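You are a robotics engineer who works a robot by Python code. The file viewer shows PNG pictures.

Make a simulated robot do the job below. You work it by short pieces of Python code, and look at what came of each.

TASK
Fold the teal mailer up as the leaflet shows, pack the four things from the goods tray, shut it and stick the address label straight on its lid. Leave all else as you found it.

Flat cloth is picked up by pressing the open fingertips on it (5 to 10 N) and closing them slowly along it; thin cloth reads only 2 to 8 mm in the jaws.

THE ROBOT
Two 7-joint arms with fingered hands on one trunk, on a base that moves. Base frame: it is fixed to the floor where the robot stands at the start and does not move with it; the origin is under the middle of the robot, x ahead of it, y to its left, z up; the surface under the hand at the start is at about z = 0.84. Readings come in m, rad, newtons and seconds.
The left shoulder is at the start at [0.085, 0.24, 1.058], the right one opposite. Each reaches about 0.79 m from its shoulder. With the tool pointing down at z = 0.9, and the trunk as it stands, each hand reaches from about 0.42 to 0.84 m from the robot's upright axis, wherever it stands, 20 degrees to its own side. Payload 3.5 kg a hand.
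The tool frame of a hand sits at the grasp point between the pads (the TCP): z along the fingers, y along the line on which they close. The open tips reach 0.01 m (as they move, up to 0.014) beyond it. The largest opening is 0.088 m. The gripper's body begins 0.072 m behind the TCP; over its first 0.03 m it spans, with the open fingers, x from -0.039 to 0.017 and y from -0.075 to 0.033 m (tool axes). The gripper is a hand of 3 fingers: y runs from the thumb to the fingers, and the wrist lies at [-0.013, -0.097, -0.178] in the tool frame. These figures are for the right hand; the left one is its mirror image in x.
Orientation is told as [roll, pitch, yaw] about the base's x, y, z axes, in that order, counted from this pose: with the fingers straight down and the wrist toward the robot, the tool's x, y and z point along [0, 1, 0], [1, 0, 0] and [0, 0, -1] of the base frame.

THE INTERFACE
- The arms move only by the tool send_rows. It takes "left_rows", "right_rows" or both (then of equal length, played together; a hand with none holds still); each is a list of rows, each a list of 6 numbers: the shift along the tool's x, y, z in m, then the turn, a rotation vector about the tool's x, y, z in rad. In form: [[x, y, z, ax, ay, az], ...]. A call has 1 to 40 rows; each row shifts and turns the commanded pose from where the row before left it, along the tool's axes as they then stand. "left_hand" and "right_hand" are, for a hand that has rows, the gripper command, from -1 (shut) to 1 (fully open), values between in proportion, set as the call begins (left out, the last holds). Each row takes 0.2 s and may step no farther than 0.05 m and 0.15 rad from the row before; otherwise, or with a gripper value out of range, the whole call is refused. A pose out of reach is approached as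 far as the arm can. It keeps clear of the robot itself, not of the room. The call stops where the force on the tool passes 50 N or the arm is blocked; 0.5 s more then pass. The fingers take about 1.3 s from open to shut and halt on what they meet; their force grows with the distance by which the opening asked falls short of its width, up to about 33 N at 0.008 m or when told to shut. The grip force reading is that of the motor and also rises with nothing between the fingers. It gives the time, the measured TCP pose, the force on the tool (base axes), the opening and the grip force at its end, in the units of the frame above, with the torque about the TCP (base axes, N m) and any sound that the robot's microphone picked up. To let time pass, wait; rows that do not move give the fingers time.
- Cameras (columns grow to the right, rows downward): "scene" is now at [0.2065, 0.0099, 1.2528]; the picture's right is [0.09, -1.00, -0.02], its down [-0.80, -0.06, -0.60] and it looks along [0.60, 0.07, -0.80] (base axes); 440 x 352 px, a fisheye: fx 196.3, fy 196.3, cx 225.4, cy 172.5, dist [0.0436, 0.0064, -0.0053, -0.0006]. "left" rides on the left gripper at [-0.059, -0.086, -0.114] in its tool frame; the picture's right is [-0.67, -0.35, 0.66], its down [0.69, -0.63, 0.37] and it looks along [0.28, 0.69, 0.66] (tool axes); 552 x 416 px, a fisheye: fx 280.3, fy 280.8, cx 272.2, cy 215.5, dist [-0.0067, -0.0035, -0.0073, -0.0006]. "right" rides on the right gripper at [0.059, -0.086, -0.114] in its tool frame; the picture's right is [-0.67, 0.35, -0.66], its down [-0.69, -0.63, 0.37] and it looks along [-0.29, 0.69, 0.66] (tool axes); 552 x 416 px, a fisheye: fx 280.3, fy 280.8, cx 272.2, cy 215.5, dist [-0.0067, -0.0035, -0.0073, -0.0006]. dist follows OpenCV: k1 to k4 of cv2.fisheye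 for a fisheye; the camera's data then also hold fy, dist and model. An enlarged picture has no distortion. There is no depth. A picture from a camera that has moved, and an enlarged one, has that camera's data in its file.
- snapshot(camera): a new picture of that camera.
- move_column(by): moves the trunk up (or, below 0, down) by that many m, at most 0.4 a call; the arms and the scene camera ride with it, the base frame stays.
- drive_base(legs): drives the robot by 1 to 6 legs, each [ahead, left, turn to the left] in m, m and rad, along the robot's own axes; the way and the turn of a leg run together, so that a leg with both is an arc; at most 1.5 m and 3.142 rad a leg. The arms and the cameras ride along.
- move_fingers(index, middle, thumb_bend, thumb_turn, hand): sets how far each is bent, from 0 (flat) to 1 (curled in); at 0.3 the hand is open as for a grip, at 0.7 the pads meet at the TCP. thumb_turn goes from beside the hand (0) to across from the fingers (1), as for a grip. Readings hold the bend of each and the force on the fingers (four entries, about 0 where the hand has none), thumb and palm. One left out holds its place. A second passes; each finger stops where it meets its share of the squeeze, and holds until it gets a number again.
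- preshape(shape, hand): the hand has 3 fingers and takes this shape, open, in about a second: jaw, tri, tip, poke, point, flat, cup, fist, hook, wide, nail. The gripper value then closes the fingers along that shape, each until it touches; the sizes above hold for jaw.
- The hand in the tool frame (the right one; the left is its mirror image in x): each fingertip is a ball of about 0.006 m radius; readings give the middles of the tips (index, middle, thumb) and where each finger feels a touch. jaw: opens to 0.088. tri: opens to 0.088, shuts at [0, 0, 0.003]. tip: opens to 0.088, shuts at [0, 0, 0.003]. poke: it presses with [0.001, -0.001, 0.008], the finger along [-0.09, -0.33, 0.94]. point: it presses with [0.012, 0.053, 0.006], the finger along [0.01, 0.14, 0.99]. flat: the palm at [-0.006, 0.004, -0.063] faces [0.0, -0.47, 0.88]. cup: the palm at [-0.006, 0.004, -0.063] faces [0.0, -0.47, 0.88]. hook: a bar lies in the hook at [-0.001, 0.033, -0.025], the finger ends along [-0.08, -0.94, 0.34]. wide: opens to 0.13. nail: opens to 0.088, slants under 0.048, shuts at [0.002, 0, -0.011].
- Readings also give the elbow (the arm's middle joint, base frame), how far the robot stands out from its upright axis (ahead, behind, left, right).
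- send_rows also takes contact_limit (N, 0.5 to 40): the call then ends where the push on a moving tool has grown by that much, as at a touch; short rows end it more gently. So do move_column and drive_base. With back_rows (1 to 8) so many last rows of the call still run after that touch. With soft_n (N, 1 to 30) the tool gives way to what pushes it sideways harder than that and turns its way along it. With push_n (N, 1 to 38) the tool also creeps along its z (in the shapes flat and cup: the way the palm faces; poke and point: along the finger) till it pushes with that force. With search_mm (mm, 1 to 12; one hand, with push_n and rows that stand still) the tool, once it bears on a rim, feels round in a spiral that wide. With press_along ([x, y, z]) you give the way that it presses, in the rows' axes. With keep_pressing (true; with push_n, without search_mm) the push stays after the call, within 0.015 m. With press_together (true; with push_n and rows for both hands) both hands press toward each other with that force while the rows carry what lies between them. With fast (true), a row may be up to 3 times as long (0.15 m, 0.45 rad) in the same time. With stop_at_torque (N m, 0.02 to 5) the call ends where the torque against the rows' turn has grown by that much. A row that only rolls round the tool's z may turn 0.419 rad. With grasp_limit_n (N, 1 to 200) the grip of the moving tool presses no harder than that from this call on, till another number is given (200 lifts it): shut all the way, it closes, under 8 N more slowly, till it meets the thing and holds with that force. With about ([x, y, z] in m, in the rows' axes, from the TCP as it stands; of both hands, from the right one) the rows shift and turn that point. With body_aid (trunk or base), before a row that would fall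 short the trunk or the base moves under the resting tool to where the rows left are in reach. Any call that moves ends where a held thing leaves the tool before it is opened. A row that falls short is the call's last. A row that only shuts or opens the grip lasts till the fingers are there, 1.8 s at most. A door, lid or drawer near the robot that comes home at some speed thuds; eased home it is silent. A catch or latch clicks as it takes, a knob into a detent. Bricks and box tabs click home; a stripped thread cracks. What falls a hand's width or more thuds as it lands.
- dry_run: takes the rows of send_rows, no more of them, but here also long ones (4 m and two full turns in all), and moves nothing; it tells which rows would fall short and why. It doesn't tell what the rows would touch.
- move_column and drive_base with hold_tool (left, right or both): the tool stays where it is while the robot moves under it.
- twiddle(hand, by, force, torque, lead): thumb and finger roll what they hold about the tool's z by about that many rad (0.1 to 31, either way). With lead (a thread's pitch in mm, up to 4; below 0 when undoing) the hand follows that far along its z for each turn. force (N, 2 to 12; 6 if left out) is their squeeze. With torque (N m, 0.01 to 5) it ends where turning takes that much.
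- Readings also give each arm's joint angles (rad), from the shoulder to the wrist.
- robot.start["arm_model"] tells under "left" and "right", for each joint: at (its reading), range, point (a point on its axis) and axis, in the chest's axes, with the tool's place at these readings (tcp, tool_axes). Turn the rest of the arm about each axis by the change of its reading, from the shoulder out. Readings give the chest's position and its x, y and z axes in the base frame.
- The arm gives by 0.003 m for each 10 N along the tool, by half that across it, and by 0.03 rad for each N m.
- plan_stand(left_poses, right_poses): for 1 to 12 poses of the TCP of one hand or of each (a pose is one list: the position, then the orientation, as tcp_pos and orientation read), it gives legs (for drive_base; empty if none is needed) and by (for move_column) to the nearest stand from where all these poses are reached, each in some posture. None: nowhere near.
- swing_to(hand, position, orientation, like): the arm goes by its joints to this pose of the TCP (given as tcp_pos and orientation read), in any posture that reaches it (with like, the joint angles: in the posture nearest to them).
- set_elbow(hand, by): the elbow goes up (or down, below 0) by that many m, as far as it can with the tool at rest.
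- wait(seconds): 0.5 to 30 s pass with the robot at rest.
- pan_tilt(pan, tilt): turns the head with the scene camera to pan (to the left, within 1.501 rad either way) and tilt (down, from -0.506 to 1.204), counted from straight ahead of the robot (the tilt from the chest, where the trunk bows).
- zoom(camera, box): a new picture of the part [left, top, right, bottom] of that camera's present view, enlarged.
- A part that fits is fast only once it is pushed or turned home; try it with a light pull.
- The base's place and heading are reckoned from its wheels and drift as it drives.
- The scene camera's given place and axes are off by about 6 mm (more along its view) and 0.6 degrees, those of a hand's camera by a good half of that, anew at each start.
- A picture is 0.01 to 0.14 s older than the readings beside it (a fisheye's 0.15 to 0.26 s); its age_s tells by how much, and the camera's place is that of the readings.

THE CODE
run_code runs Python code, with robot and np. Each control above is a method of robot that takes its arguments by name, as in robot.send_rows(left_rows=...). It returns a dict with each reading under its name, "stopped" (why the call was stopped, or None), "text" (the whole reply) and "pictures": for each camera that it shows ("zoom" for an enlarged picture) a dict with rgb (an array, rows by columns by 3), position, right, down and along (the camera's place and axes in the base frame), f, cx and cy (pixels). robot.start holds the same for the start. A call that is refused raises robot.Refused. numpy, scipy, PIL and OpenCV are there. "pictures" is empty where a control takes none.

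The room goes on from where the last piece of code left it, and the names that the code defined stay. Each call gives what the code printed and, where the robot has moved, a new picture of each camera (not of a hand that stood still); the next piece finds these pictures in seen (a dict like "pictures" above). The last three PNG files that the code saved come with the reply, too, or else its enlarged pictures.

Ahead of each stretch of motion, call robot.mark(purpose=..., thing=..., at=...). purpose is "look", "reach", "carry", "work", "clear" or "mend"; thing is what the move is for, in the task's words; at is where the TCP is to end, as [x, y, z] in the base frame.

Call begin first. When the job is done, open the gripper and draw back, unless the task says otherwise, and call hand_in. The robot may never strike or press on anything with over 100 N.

Request:
begin()

```text
The code runs in /workdir/runs/start0.
t: 0.0
left_tcp_pos: [0.4, 0.3346, 1.0809]
left_orientation: [-0.001, -0.001, -0.001]
left_force: [0.0, 0.4, -0.4]
left_ft_torque: [-0.04, 0.0, 0.03]
left_opening: 0.088
left_grip_force: 0.1
left_shape: jaw
left_bend: [0.3, 0.3, 0.3, 0.97]
left_finger forces: [0.1, 0.1, 0.0, 0.0, 0.0, 0.0]
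left_fingertips: [[-0.0053, 0.0487, 0.0015], [0.0091, 0.0502, 0.0027], [0.0004, -0.0499, 0.0011]]
left_joint angles: [0.164, 1.747, 0.799, 2.22, 2.292, -1.897, 1.412]
left_elbow: [0.1236, 0.533, 1.1291]
right_tcp_pos: [0.4491, -0.0704, 1.1045]
right_orientation: [-0.002, 0.002, 0.0]
right_force: [0.7, 0.6, 0.3]
right_ft_torque: [0.03, 0.01, 0.04]
right_opening: 0.0874
right_grip_force: 0.2
right_shape: jaw
right_bend: [0.3, 0.3, 0.3, 0.97]
right_finger forces: [0.1, 0.1, 0.0, 0.0, 0.0, 0.0]
right_fingertips: [[0.0053, 0.0487, 0.0015], [-0.0096, 0.0501, 0.0027], [0.0, -0.05, 0.0008]]
right_joint angles: [2.328, 1.094, -1.311, 2.077, -2.157, 1.916, -2.251]
right_elbow: [0.3131, -0.3711, 1.2548]
trunk travel left (down, up): [-0.15, 0.305]
robot x, y, heading: [0.0018, -0.0048, -0.003]
stands out: [0.514, 0.234, 0.602, 0.425]
chest position: [0.0466, 0.0014, 1.0678]
chest axes: [[0.9696, -0.0002, -0.2448], [0.0, 1.0, -0.001], [0.2448, 0.0009, 0.9696]]
head pan, tilt: [0.096, 0.682]
at 0 s; pictures: scene, right, left
```

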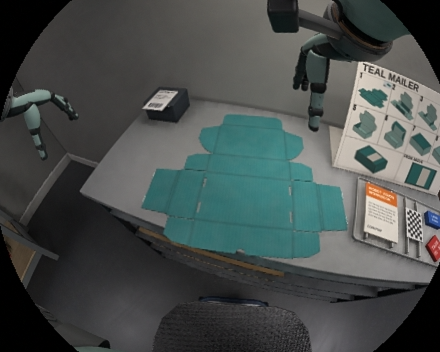

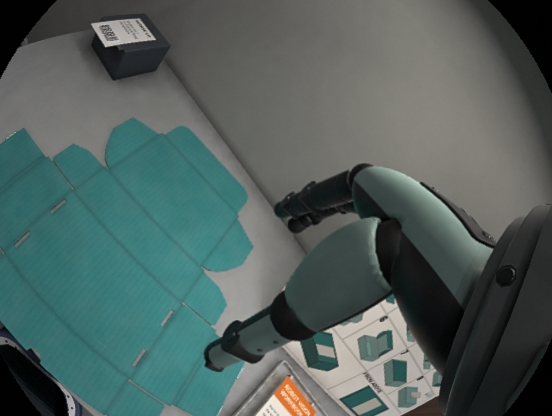

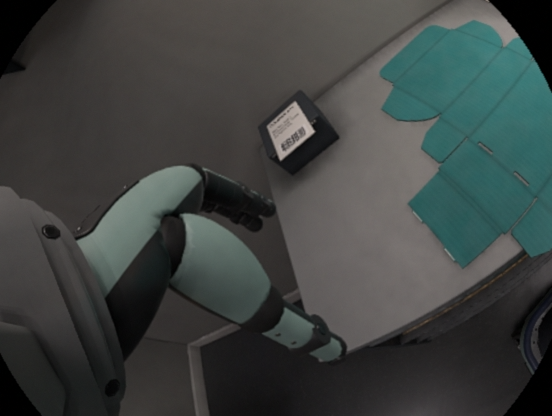

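```python
from PIL import Image
import cv2
print(robot.start.keys())
print({k:(v if k!='rgb' else v.shape) for k,v in robot.start['pictures']['scene'].items()})
def save(p,name):
    Image.fromarray(p['rgb'] if isinstance(p,dict) else p).save(name)
z=robot.zoom(camera='scene',box=[325,55,440,200])
print(z['text'])
save(z['pictures']['zoom'],'a.png')
print({k:(v if k!='rgb' else v.shape) for k,v in z['pictures']['zoom'].items()})
z=robot.zoom(camera='scene',box=[340,170,440,270])
save(z['pictures']['zoom'],'b.png')
z=robot.zoom(camera='scene',box=[130,90,360,280])
save(z['pictures']['zoom'],'c.png')
```

```text
dict_keys(['stopped', 'text', 't', 'left_tcp_pos', 'left_orientation', 'left_force', 'left_ft_torque', 'left_opening', 'left_grip_force', 'left_shape', 'left_bend', 'left_finger forces', 'left_fingertips', 'left_joint angles', 'left_elbow', 'right_tcp_pos', 'right_orientation', 'right_force', 'right_ft_torque', 'right_opening', 'right_grip_force', 'right_shape', 'right_bend', 'right_finger forces', 'right_fingertips', 'right_joint angles', 'right_elbow', 'trunk travel left (down, up)', 'robot x, y, heading', 'stands out', 'chest position', 'chest axes', 'head pan, tilt', 'pictures', 'arm_model'])
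{'position': array([0.2065, 0.0099, 1.2528]), 'right': array([ 0.0929, -0.9954, -0.0225]), 'down': array([-0.7982, -0.0609, -0.5993]), 'along': array([ 0.5952,  0.0736, -0.8002]), 'f': 196.3, 'cx': 225.4, 'cy': 172.5, 'fy': 196.3, 'dist': array([ 0.0436,  0.0064, -0.0053, -0.0006]), 'model': 'fisheye', 'age_s': 0.236, 'rgb': (352, 440, 3)}
0.95 times; it has an f, cx and cy of its own
{'position': array([0.2065, 0.0099, 1.2528]), 'right': array([ 0.0929, -0.9954, -0.0225]), 'down': array([-0.7982, -0.0609, -0.5993]), 'along': array([ 0.5952,  0.0736, -0.8002]), 'f': 185.9, 'cx': 41.2, 'cy': 398.4, 'age_s': 0.236, 'rgb': (440, 440, 3)}
at 0 s; pictures: a.png, b.png, c.png
```

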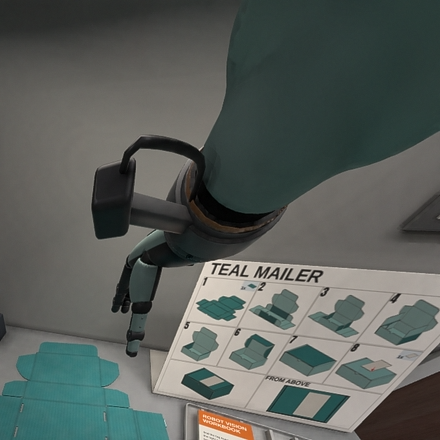

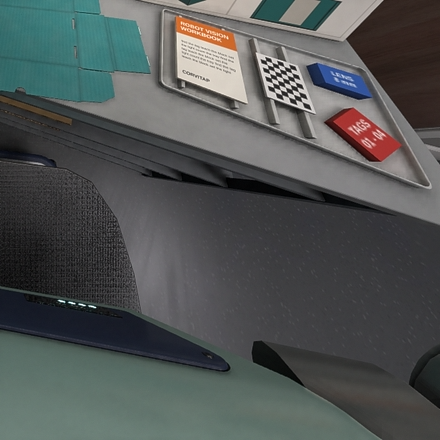

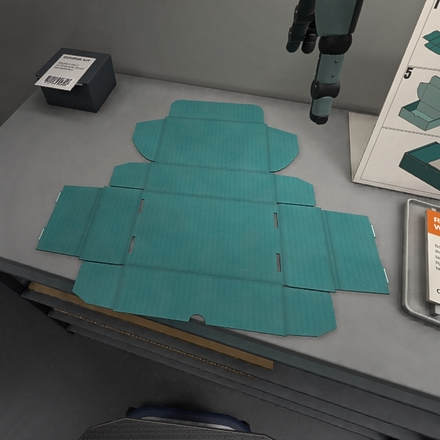

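```python
def zoom(cam,box,name=None,scale=None):
    z=robot.zoom(camera=cam,box=box)
    p=z['pictures']['zoom']
    print(z['text'],p['f'],p['cx'],p['cy'])
    if name:
        im=Image.fromarray(p['rgb'])
        if scale: im=im.resize((int(im.width*scale),int(im.height*scale)),Image.LANCZOS)
        im.save(name)
    return p
p=zoom('scene',[350,70,400,120],'a.png',2)
p=zoom('scene',[385,85,435,135],'b.png',2)
p=zoom('scene',[345,105,395,155],'c.png',2)
```

```text
3.91 times; it has an f, cx and cy of its own 768.3 -566.7 634.4
2.84 times; it has an f, cx and cy of its own 556.7 -570.4 497.7
4.68 times; it has an f, cx and cy of its own 917.9 -628.9 478.6
at 0 s; pictures: a.png, b.png, c.png
```

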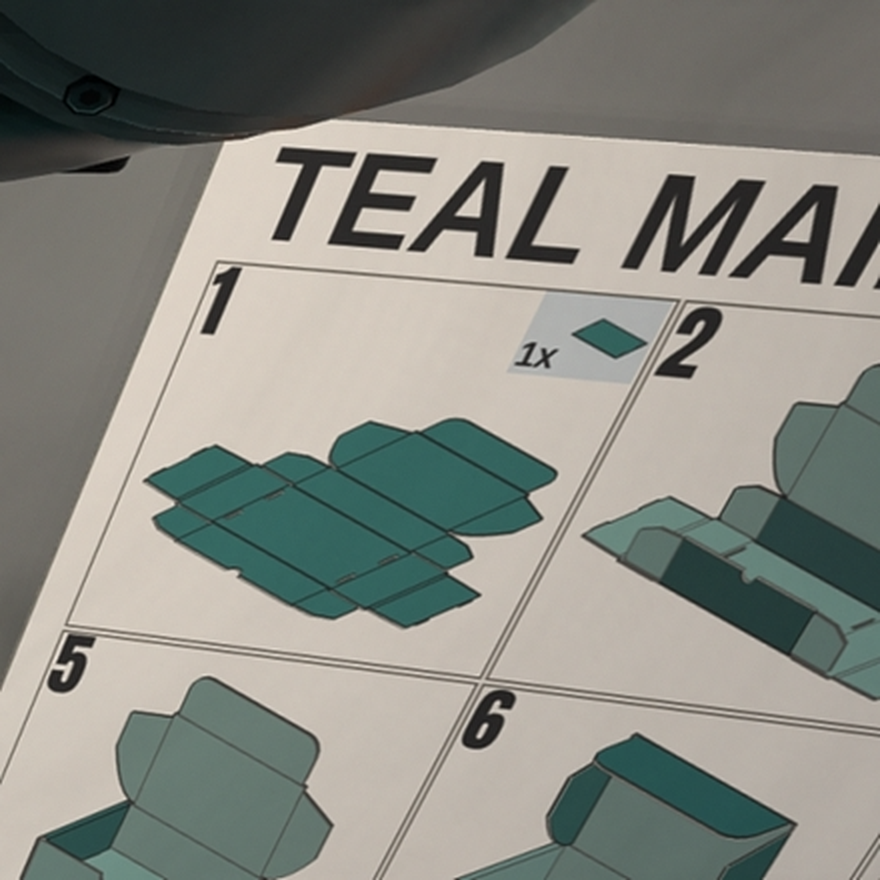

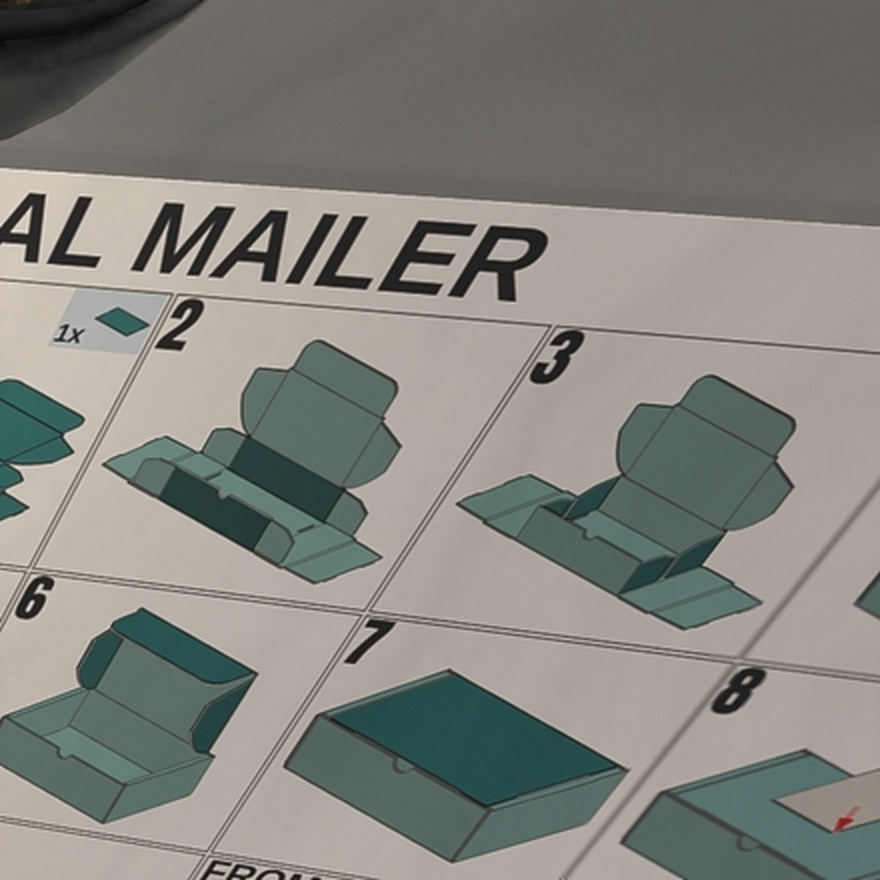

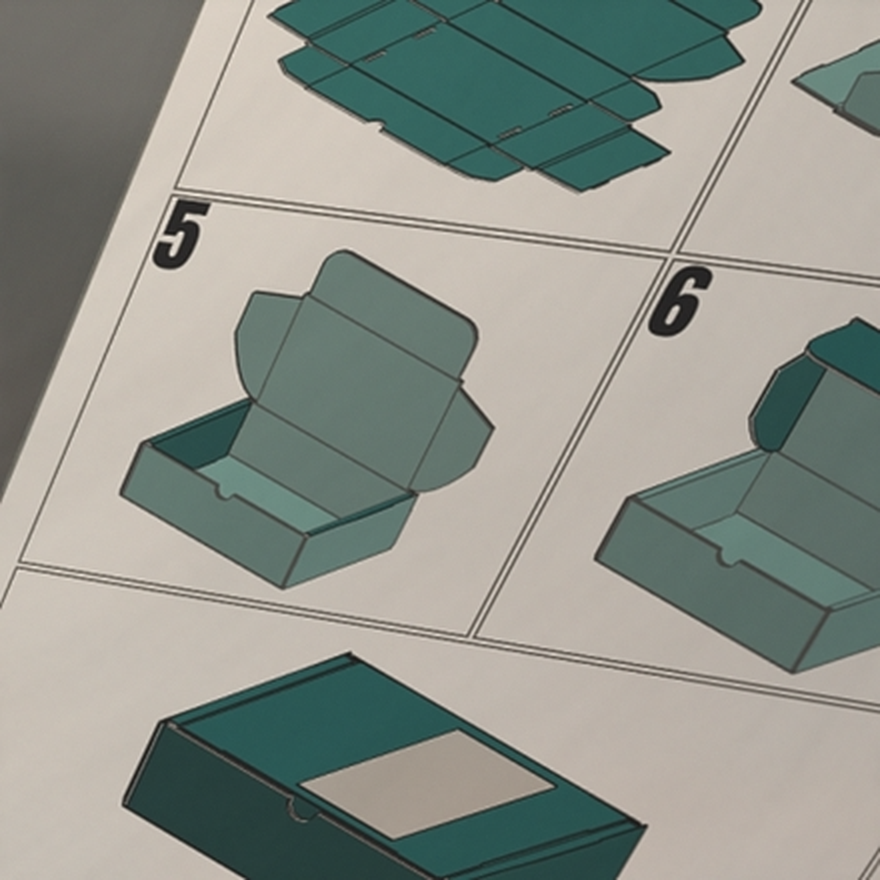

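```python
p=zoom('scene',[405,100,440,140],'a.png',2)
p=zoom('scene',[405,125,440,165],'b.png',2)
p=zoom('scene',[385,145,440,200],'c.png',2)
```

```text
3.63 times; it has an f, cx and cy of its own 712.5 -878.4 522.1
4.06 times; it has an f, cx and cy of its own 796.3 -971.1 396.4
3.09 times; it has an f, cx and cy of its own 606.6 -613.1 219.8
at 0 s; pictures: a.png, b.png, c.png
```

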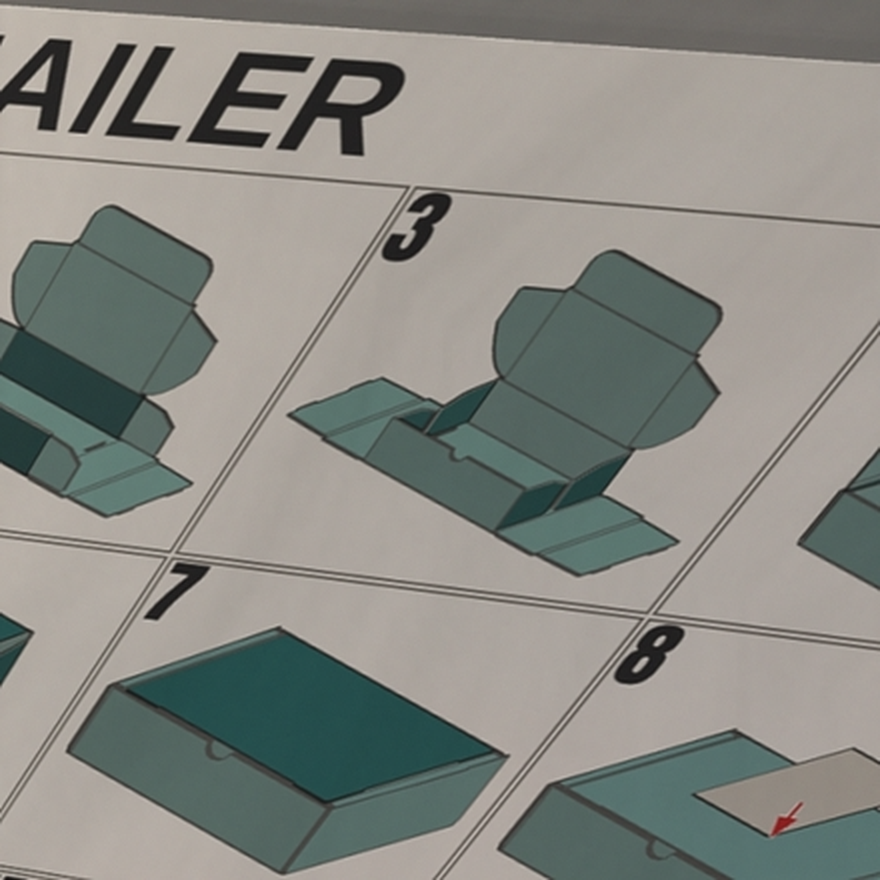

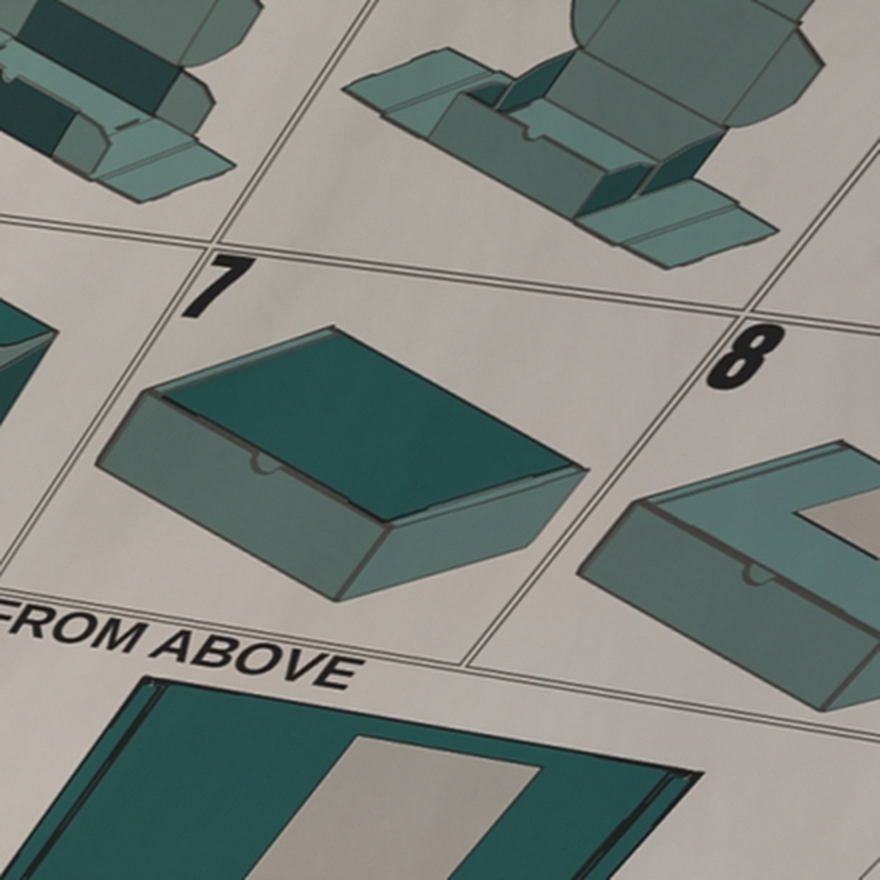

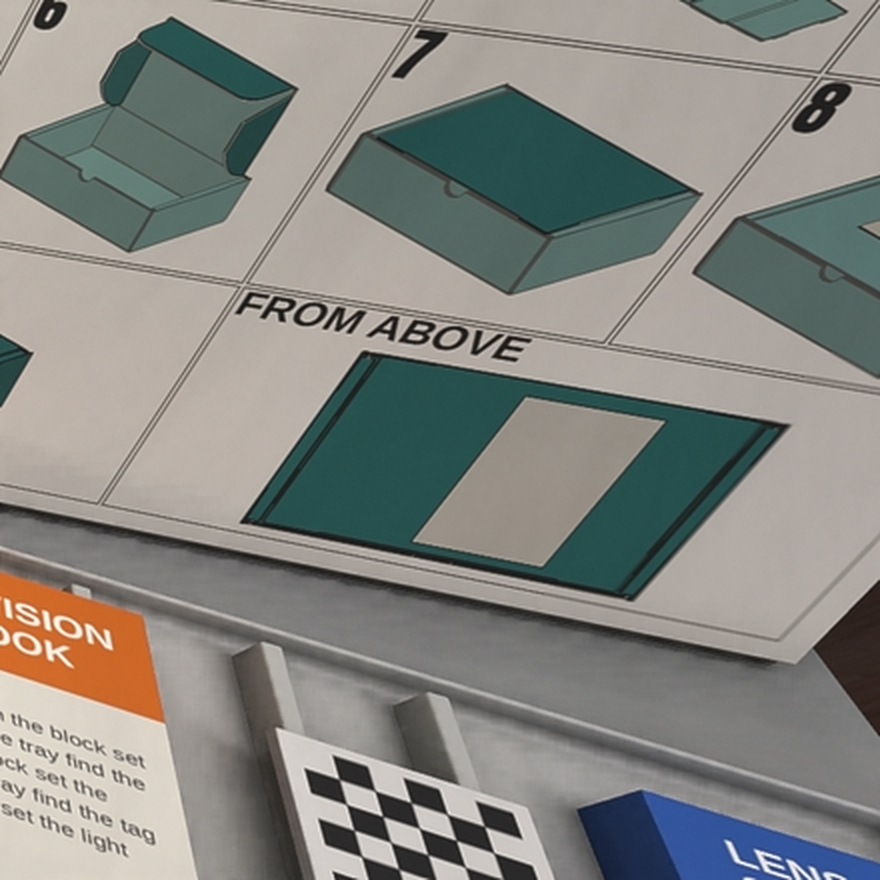

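```python
def project(p,P):
    P=np.asarray(P,float)
    d=P-np.asarray(p['position'])
    x=d@np.asarray(p['right']); y=d@np.asarray(p['down']); z=d@np.asarray(p['along'])
    if p.get('model')=='fisheye':
        r=np.hypot(x,y); th=np.arctan2(r,z); k=p['dist']
        thd=th*(1+k[0]*th**2+k[1]*th**4+k[2]*th**6+k[3]*th**8)
        s=thd/np.maximum(r,1e-9)
        return np.stack([p['cx']+p['f']*x*s,p['cy']+p.get('fy',p['f'])*y*s],-1)
    z=np.where(z>1e-4,z,np.nan)
    return np.stack([p['cx']+p['f']*x/z,p['cy']+p['f']*y/z],-1)
def ray(p,uv):
    u,v=uv
    if p.get('model')=='fisheye':
        a=(u-p['cx'])/p['f']; b=(v-p['cy'])/p.get('fy',p['f']); thd=np.hypot(a,b); k=p['dist']; th=thd
        for i in range(20): th=thd/(1+k[0]*th**2+k[1]*th**4+k[2]*th**6+k[3]*th**8)
        s=np.sin(th)/max(thd,1e-9); d=np.array([a*s,b*s,np.cos(th)])
    else:
        d=np.array([(u-p['cx'])/p['f'],(v-p['cy'])/p['f'],1.])
    w=d[0]*np.asarray(p['right'])+d[1]*np.asarray(p['down'])+d[2]*np.asarray(p['along'])
    return np.asarray(p['position'],float),w/np.linalg.norm(w)
def onz(p,uv,z):
    o,d=ray(p,uv); return o+d*(z-o[2])/d[2]
def tri(obs):
    A=np.zeros((3,3));b=np.zeros(3);R=[]
    for p,uv in obs:
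        o,d=ray(p,uv); M=np.eye(3)-np.outer(d,d); A+=M;b+=M@o;R.append((o,M))
    X=np.linalg.solve(A,b)
    return X,[np.linalg.norm(M@(X-o)) for o,M in R]
def ortho(ps,xr,yr,z,res=0.0006,grid=0.05,name=None):
    xs=np.arange(xr[1],xr[0],-res); ys=np.arange(yr[1],yr[0],-res)
    X,Y=np.meshgrid(xs,ys,indexing='ij'); P=np.stack([X,Y,np.full_like(X,z)],-1)
    out=np.zeros(X.shape+(3,),np.uint8)
    for p in ps:
        uv=project(p,P).astype(np.float32); h,w=p['rgb'].shape[:2]
        ok=(uv[...,0]>=0)&(uv[...,0]<=w-1)&(uv[...,1]>=0)&(uv[...,1]<=h-1)
        uv=np.nan_to_num(uv)
        im=cv2.remap(np.ascontiguousarray(p['rgb']),uv[...,0],uv[...,1],cv2.INTER_CUBIC)
        out[ok]=im[ok]
    if grid:
        for x in np.arange(np.ceil(xr[0]/grid)*grid,xr[1],grid):
            r=int(round((xr[1]-x)/res)); cv2.line(out,(0,r),(12,r),(255,255,0),1); cv2.putText(out,'%.2f'%x,(14,r+4),0,0.4,(255,255,0),1)
            for y in np.arange(np.ceil(yr[0]/grid)*grid,yr[1],grid):
                c=int(round((yr[1]-y)/res)); cv2.drawMarker(out,(c,r),(255,255,0),cv2.MARKER_CROSS,5,1)
        for y in np.arange(np.ceil(yr[0]/grid)*grid,yr[1],grid):
            c=int(round((yr[1]-y)/res)); cv2.line(out,(c,0),(c,12),(255,255,0),1); cv2.putText(out,'%.2f'%y,(c-15,25),0,0.4,(255,255,0),1)
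    if name: Image.fromarray(out).save(name)
    return out
def zq(cam,box):
    return robot.zoom(camera=cam,box=[float(b) for b in box])['pictures']['zoom']
S0=robot.start['pictures']['scene']; L0=robot.start['pictures']['left']; R0=robot.start['pictures']['right']
tiles0=[]
for u in range(125,360,58):
    for v in range(80,270,58):
        tiles0.append(zq('scene',[u,v,u+62,v+62]))
o=ortho([S0]+tiles0,(0.25,0.85),(-0.33,0.42),0.84,0.0006,name='a.png')
print(o.shape)
```

```text
(1000, 1250, 3)
at 0 s; pictures: a.png
```

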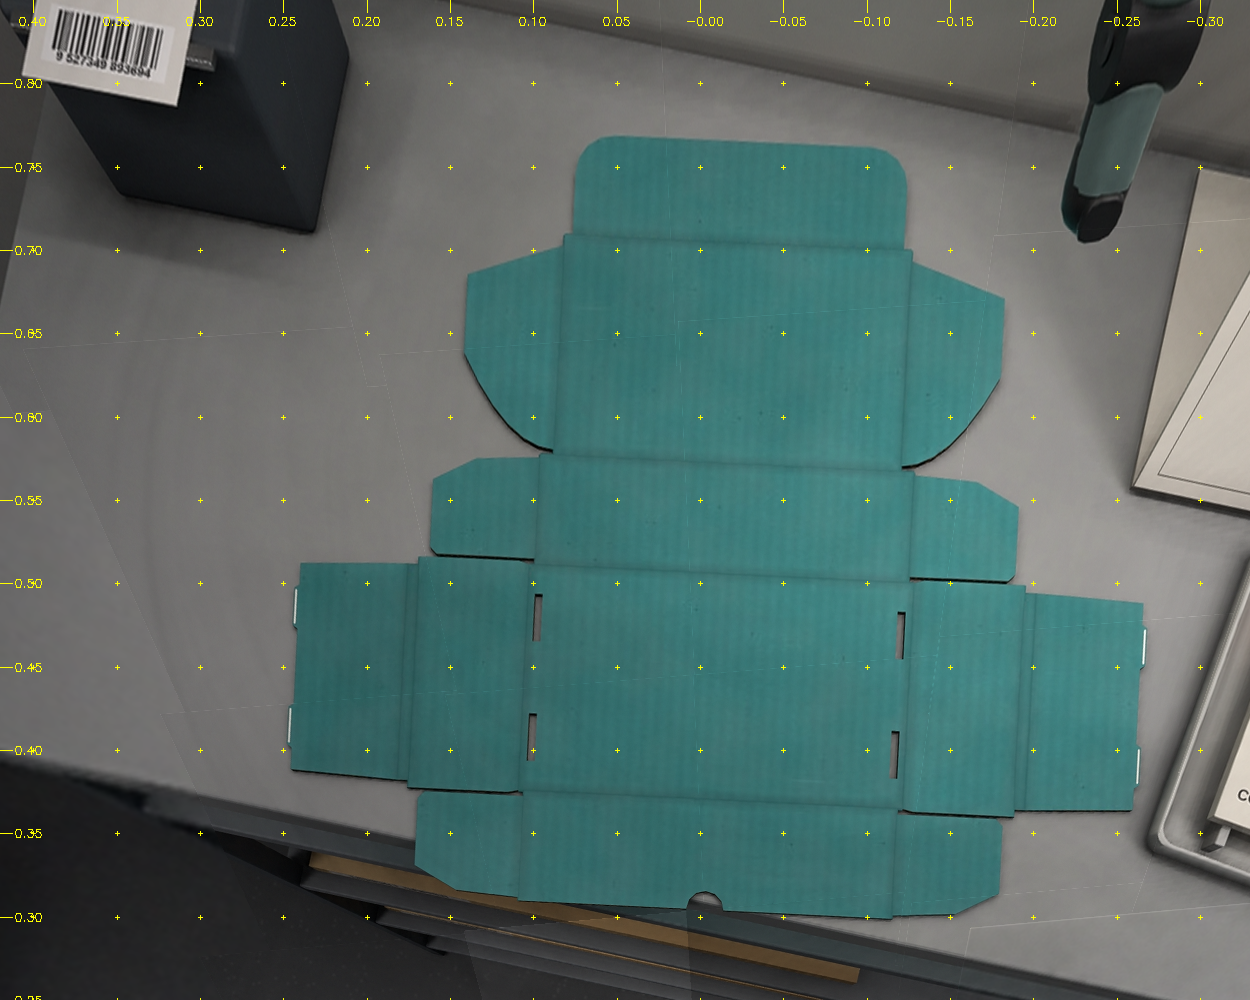

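```python
robot.mark(purpose='look',thing='leaflet and goods tray',at=list(robot.start['right_tcp_pos']))
r=robot.pan_tilt(pan=-0.75,tilt=0.55)
print(r['text'])
S1=robot.snapshot(camera='scene')['pictures']['scene']
save(cv2.resize(S1['rgb'],None,fx=2,fy=2,interpolation=cv2.INTER_CUBIC),'a.png')
```

```text
t: 1.6
left_tcp_pos: [0.3996, 0.3344, 1.0811]
left_orientation: [-0.002, 0.001, -0.001]
left_force: [0.5, 0.0, 0.2]
left_ft_torque: [-0.03, 0.01, 0.01]
left_opening: 0.088
left_grip_force: 0.1
left_shape: jaw
left_bend: [0.3, 0.3, 0.3, 0.97]
left_finger forces: [0.0, 0.0, 0.1, 0.1, 0.0, 0.0]
left_fingertips: [[-0.0053, 0.0487, 0.0015], [0.0091, 0.0502, 0.0027], [0.0004, -0.0499, 0.0011]]
left_joint angles: [0.164, 1.747, 0.801, 2.22, 2.295, -1.899, 1.414]
left_elbow: [0.1236, 0.533, 1.1291]
right_tcp_pos: [0.4494, -0.0704, 1.1041]
right_orientation: [-0.003, 0.004, 0.0]
right_force: [-0.2, 0.2, -0.1]
right_ft_torque: [-0.01, -0.01, -0.01]
right_opening: 0.0874
right_grip_force: 0.1
right_shape: jaw
right_bend: [0.3, 0.3, 0.3, 0.97]
right_finger forces: [0.1, 0.0, 0.0, 0.1, 0.0, 0.0]
right_fingertips: [[0.0053, 0.0487, 0.0015], [-0.0096, 0.0501, 0.0027], [0.0, -0.05, 0.0008]]
right_joint angles: [2.328, 1.093, -1.312, 2.077, -2.157, 1.916, -2.253]
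right_elbow: [0.3129, -0.3673, 1.2578]
trunk travel left (down, up): [-0.15, 0.305]
robot x, y, heading: [0.0018, -0.0048, -0.003]
stands out: [0.514, 0.234, 0.602, 0.425]
chest position: [0.0466, 0.0014, 1.0678]
chest axes: [[0.9696, -0.0002, -0.2448], [0.0, 1.0, -0.0009], [0.2448, 0.0009, 0.9696]]
head pan, tilt: [-0.75, 0.548]
at 2 s; pictures: scene, a.png
```

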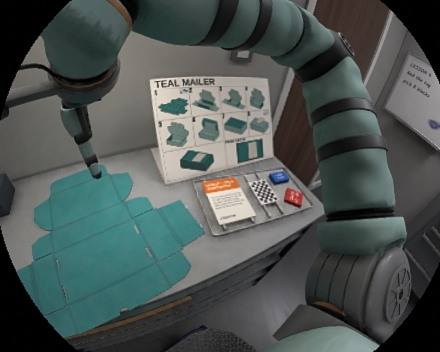

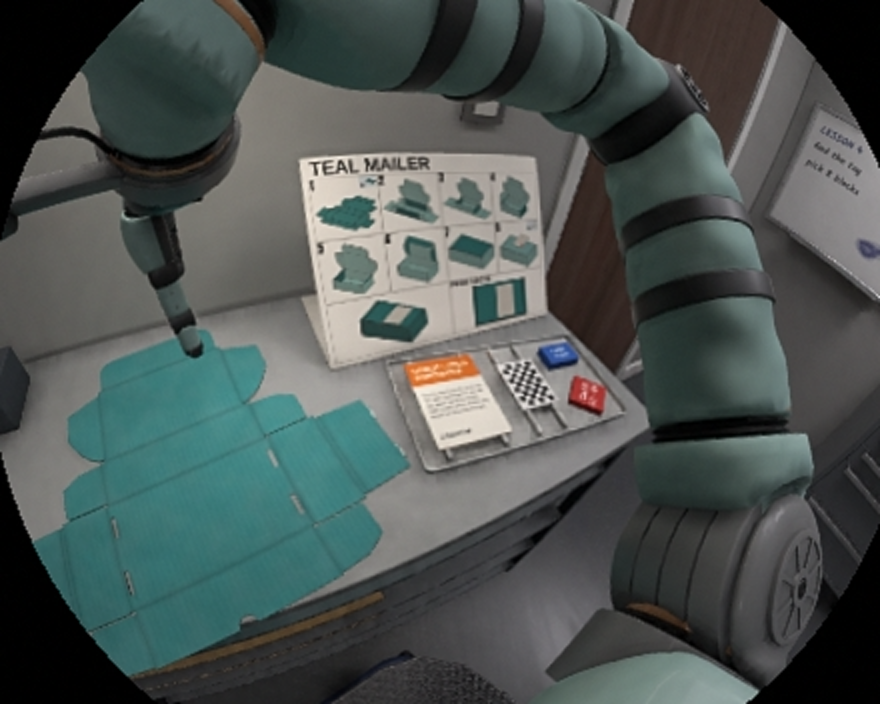

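```python
p=zoom('scene',[218,82,274,138],'a.png',2)
p=zoom('scene',[170,120,280,185],'b.png',2)
tiles1=[]
for u in range(185,320,40):
    for v in range(160,245,40):
        tiles1.append(zq('scene',[u,v,u+44,v+44]))
o=ortho([S1]+tiles1,(0.2,0.6),(-0.72,-0.22),0.85,0.0005,name='c.png')
```

```text
6.93 times; it has an f, cx and cy of its own 1359.9 64.6 680.9
3.83 times; it has an f, cx and cy of its own 750.9 221.5 300.3
at 2 s; pictures: a.png, b.png, c.png
```

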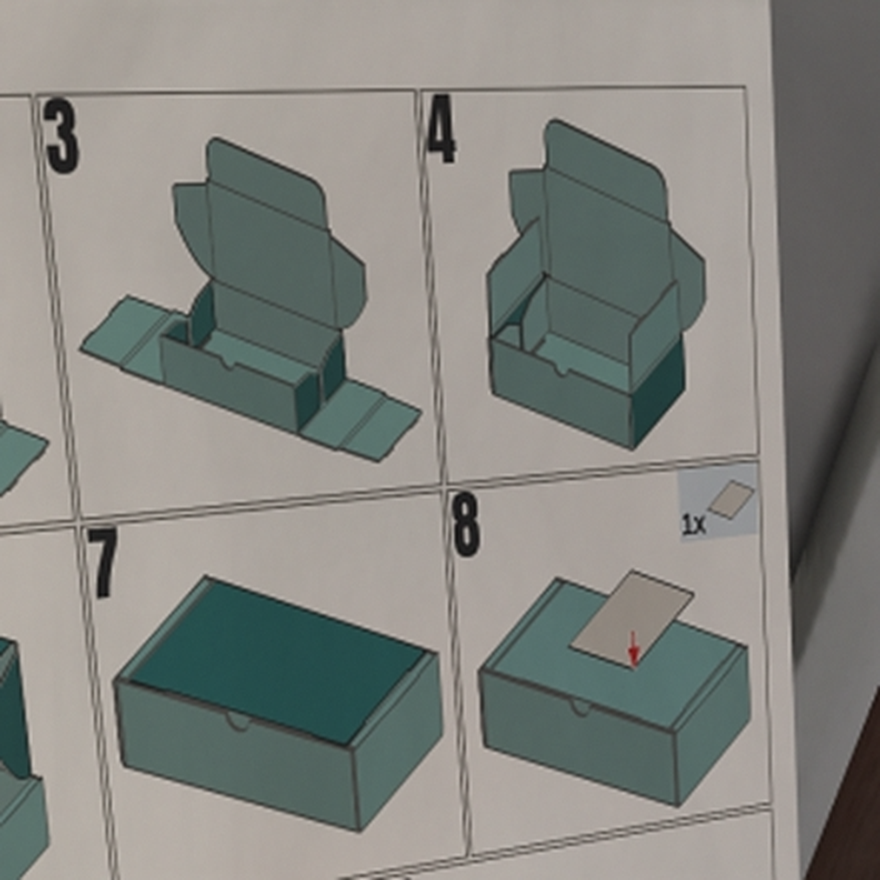

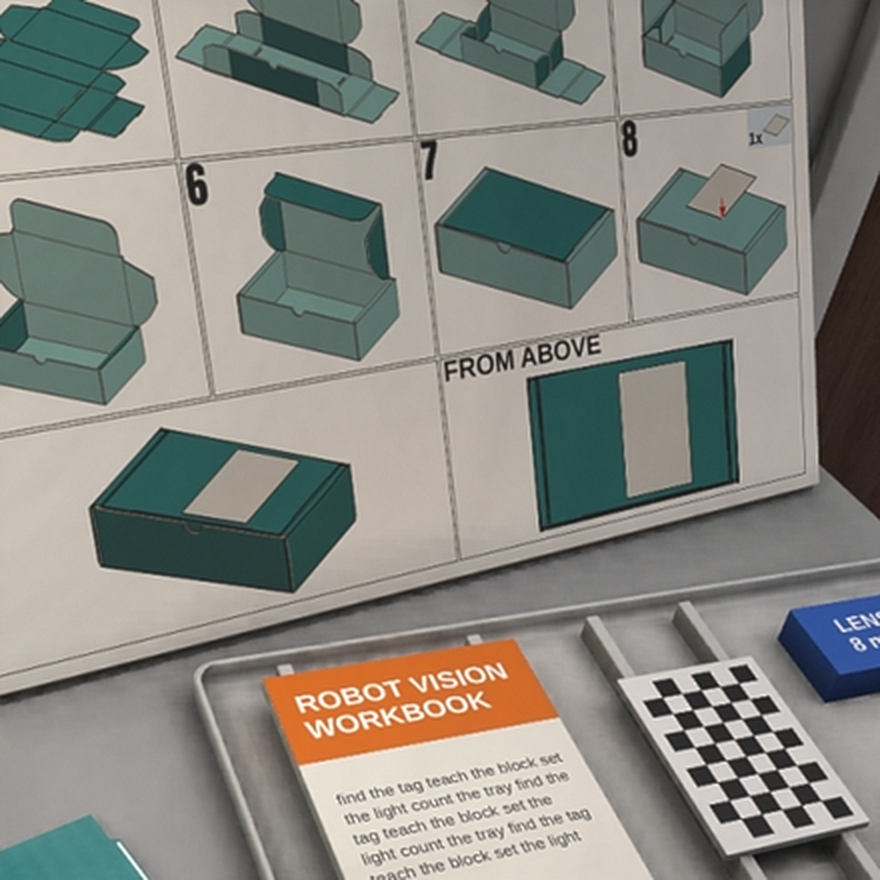

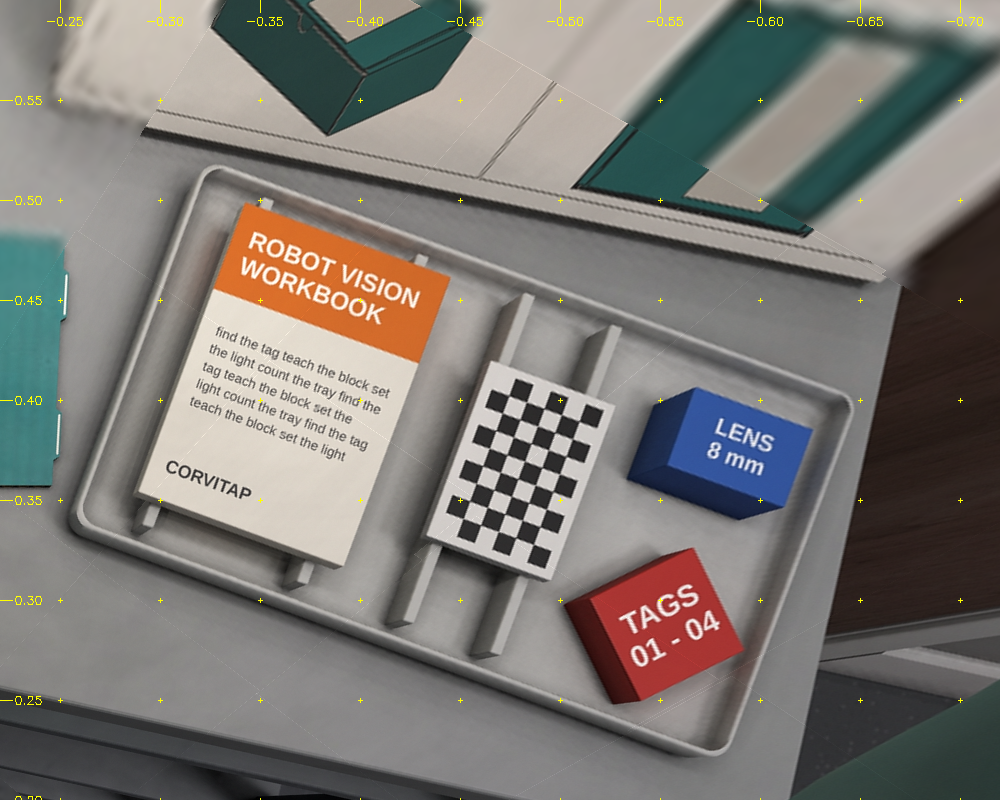

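```python
p=zoom('left',[395,130,552,290],'a.png',1.6)
p=zoom('left',[370,10,520,160],'b.png',1.6)
p=zoom('left',[245,80,350,185],'c.png',1.6)
```

```text
1.54 times; it has an f, cx and cy of its own 432.5 -203.2 292.4
1.02 times; it has an f, cx and cy of its own 285.2 -59.9 611.5
4.56 times; it has an f, cx and cy of its own 1278.5 144.5 691.9
at 2 s; pictures: a.png, b.png, c.png
```

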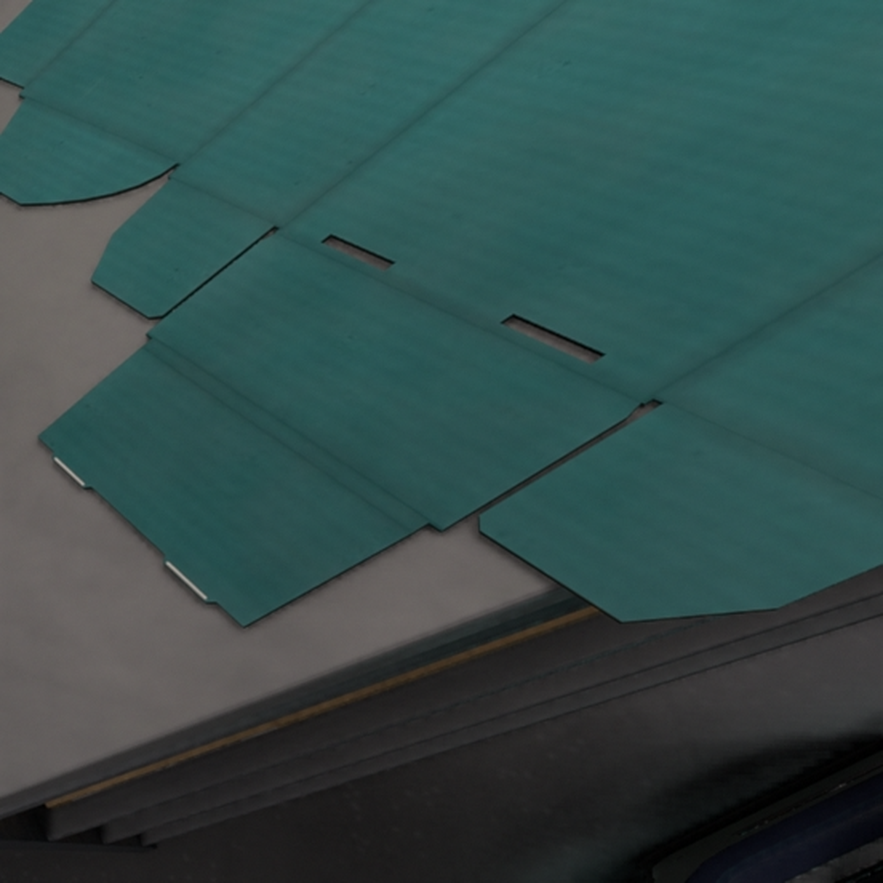

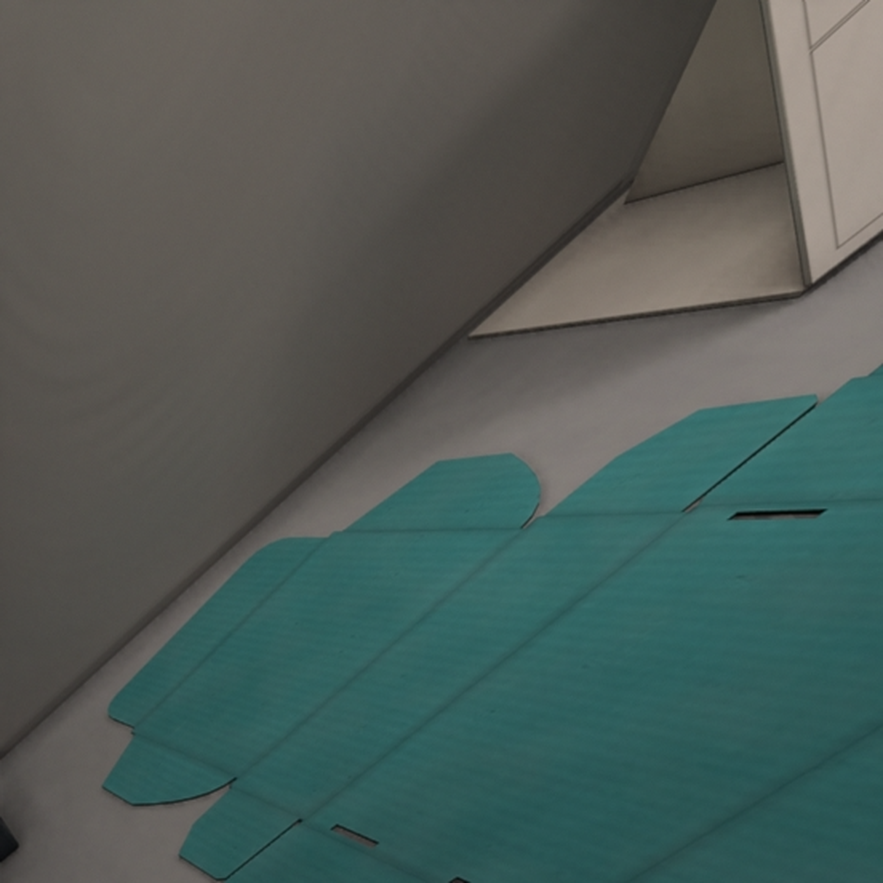

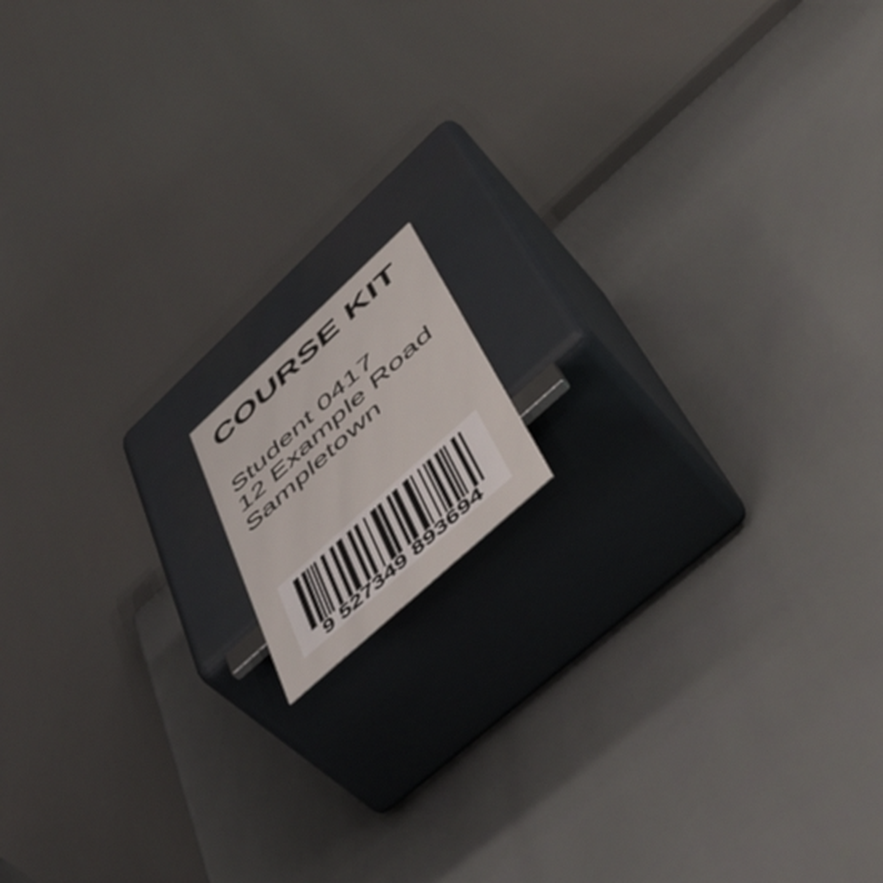

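```python
def tiles_for(cam,p,xr,yr,z,step=70):
    X,Y=np.meshgrid(np.arange(xr[0],xr[1],0.01),np.arange(yr[0],yr[1],0.01))
    uv=project(p,np.stack([X,Y,np.full_like(X,z)],-1)).reshape(-1,2)
    h,w=p['rgb'].shape[:2]
    uv=uv[(uv[:,0]>=0)&(uv[:,0]<w)&(uv[:,1]>=0)&(uv[:,1]<h)]
    cells=sorted(set(map(tuple,(uv//step).astype(int))))
    T=[]
    for a,b in cells:
        box=[max(0,a*step-3),max(0,b*step-3),min(w,(a+1)*step+3),min(h,(b+1)*step+3)]
        try: T.append(zq(cam,box))
        except Exception as e: print(box,e)
    return T
L0b=robot.snapshot(camera='left')['pictures']['left']; R0b=robot.snapshot(camera='right')['pictures']['right']
TL0=tiles_for('left',L0b,(0.28,0.85),(-0.3,0.42),0.84)
TR0=tiles_for('right',R0b,(0.28,0.85),(-0.3,0.42),0.84)
oL=ortho([L0b]+TL0,(0.25,0.85),(-0.33,0.42),0.84,0.0006,name='a.png')
oR=ortho([R0b]+TR0,(0.25,0.85),(-0.33,0.42),0.84,0.0006,name='b.png')
print(L0b['position'],R0b['position'])
```

```text
[0.3148 0.277  1.1937] [ 0.3647 -0.0134  1.2197]
at 2 s; pictures: a.png, b.png
```

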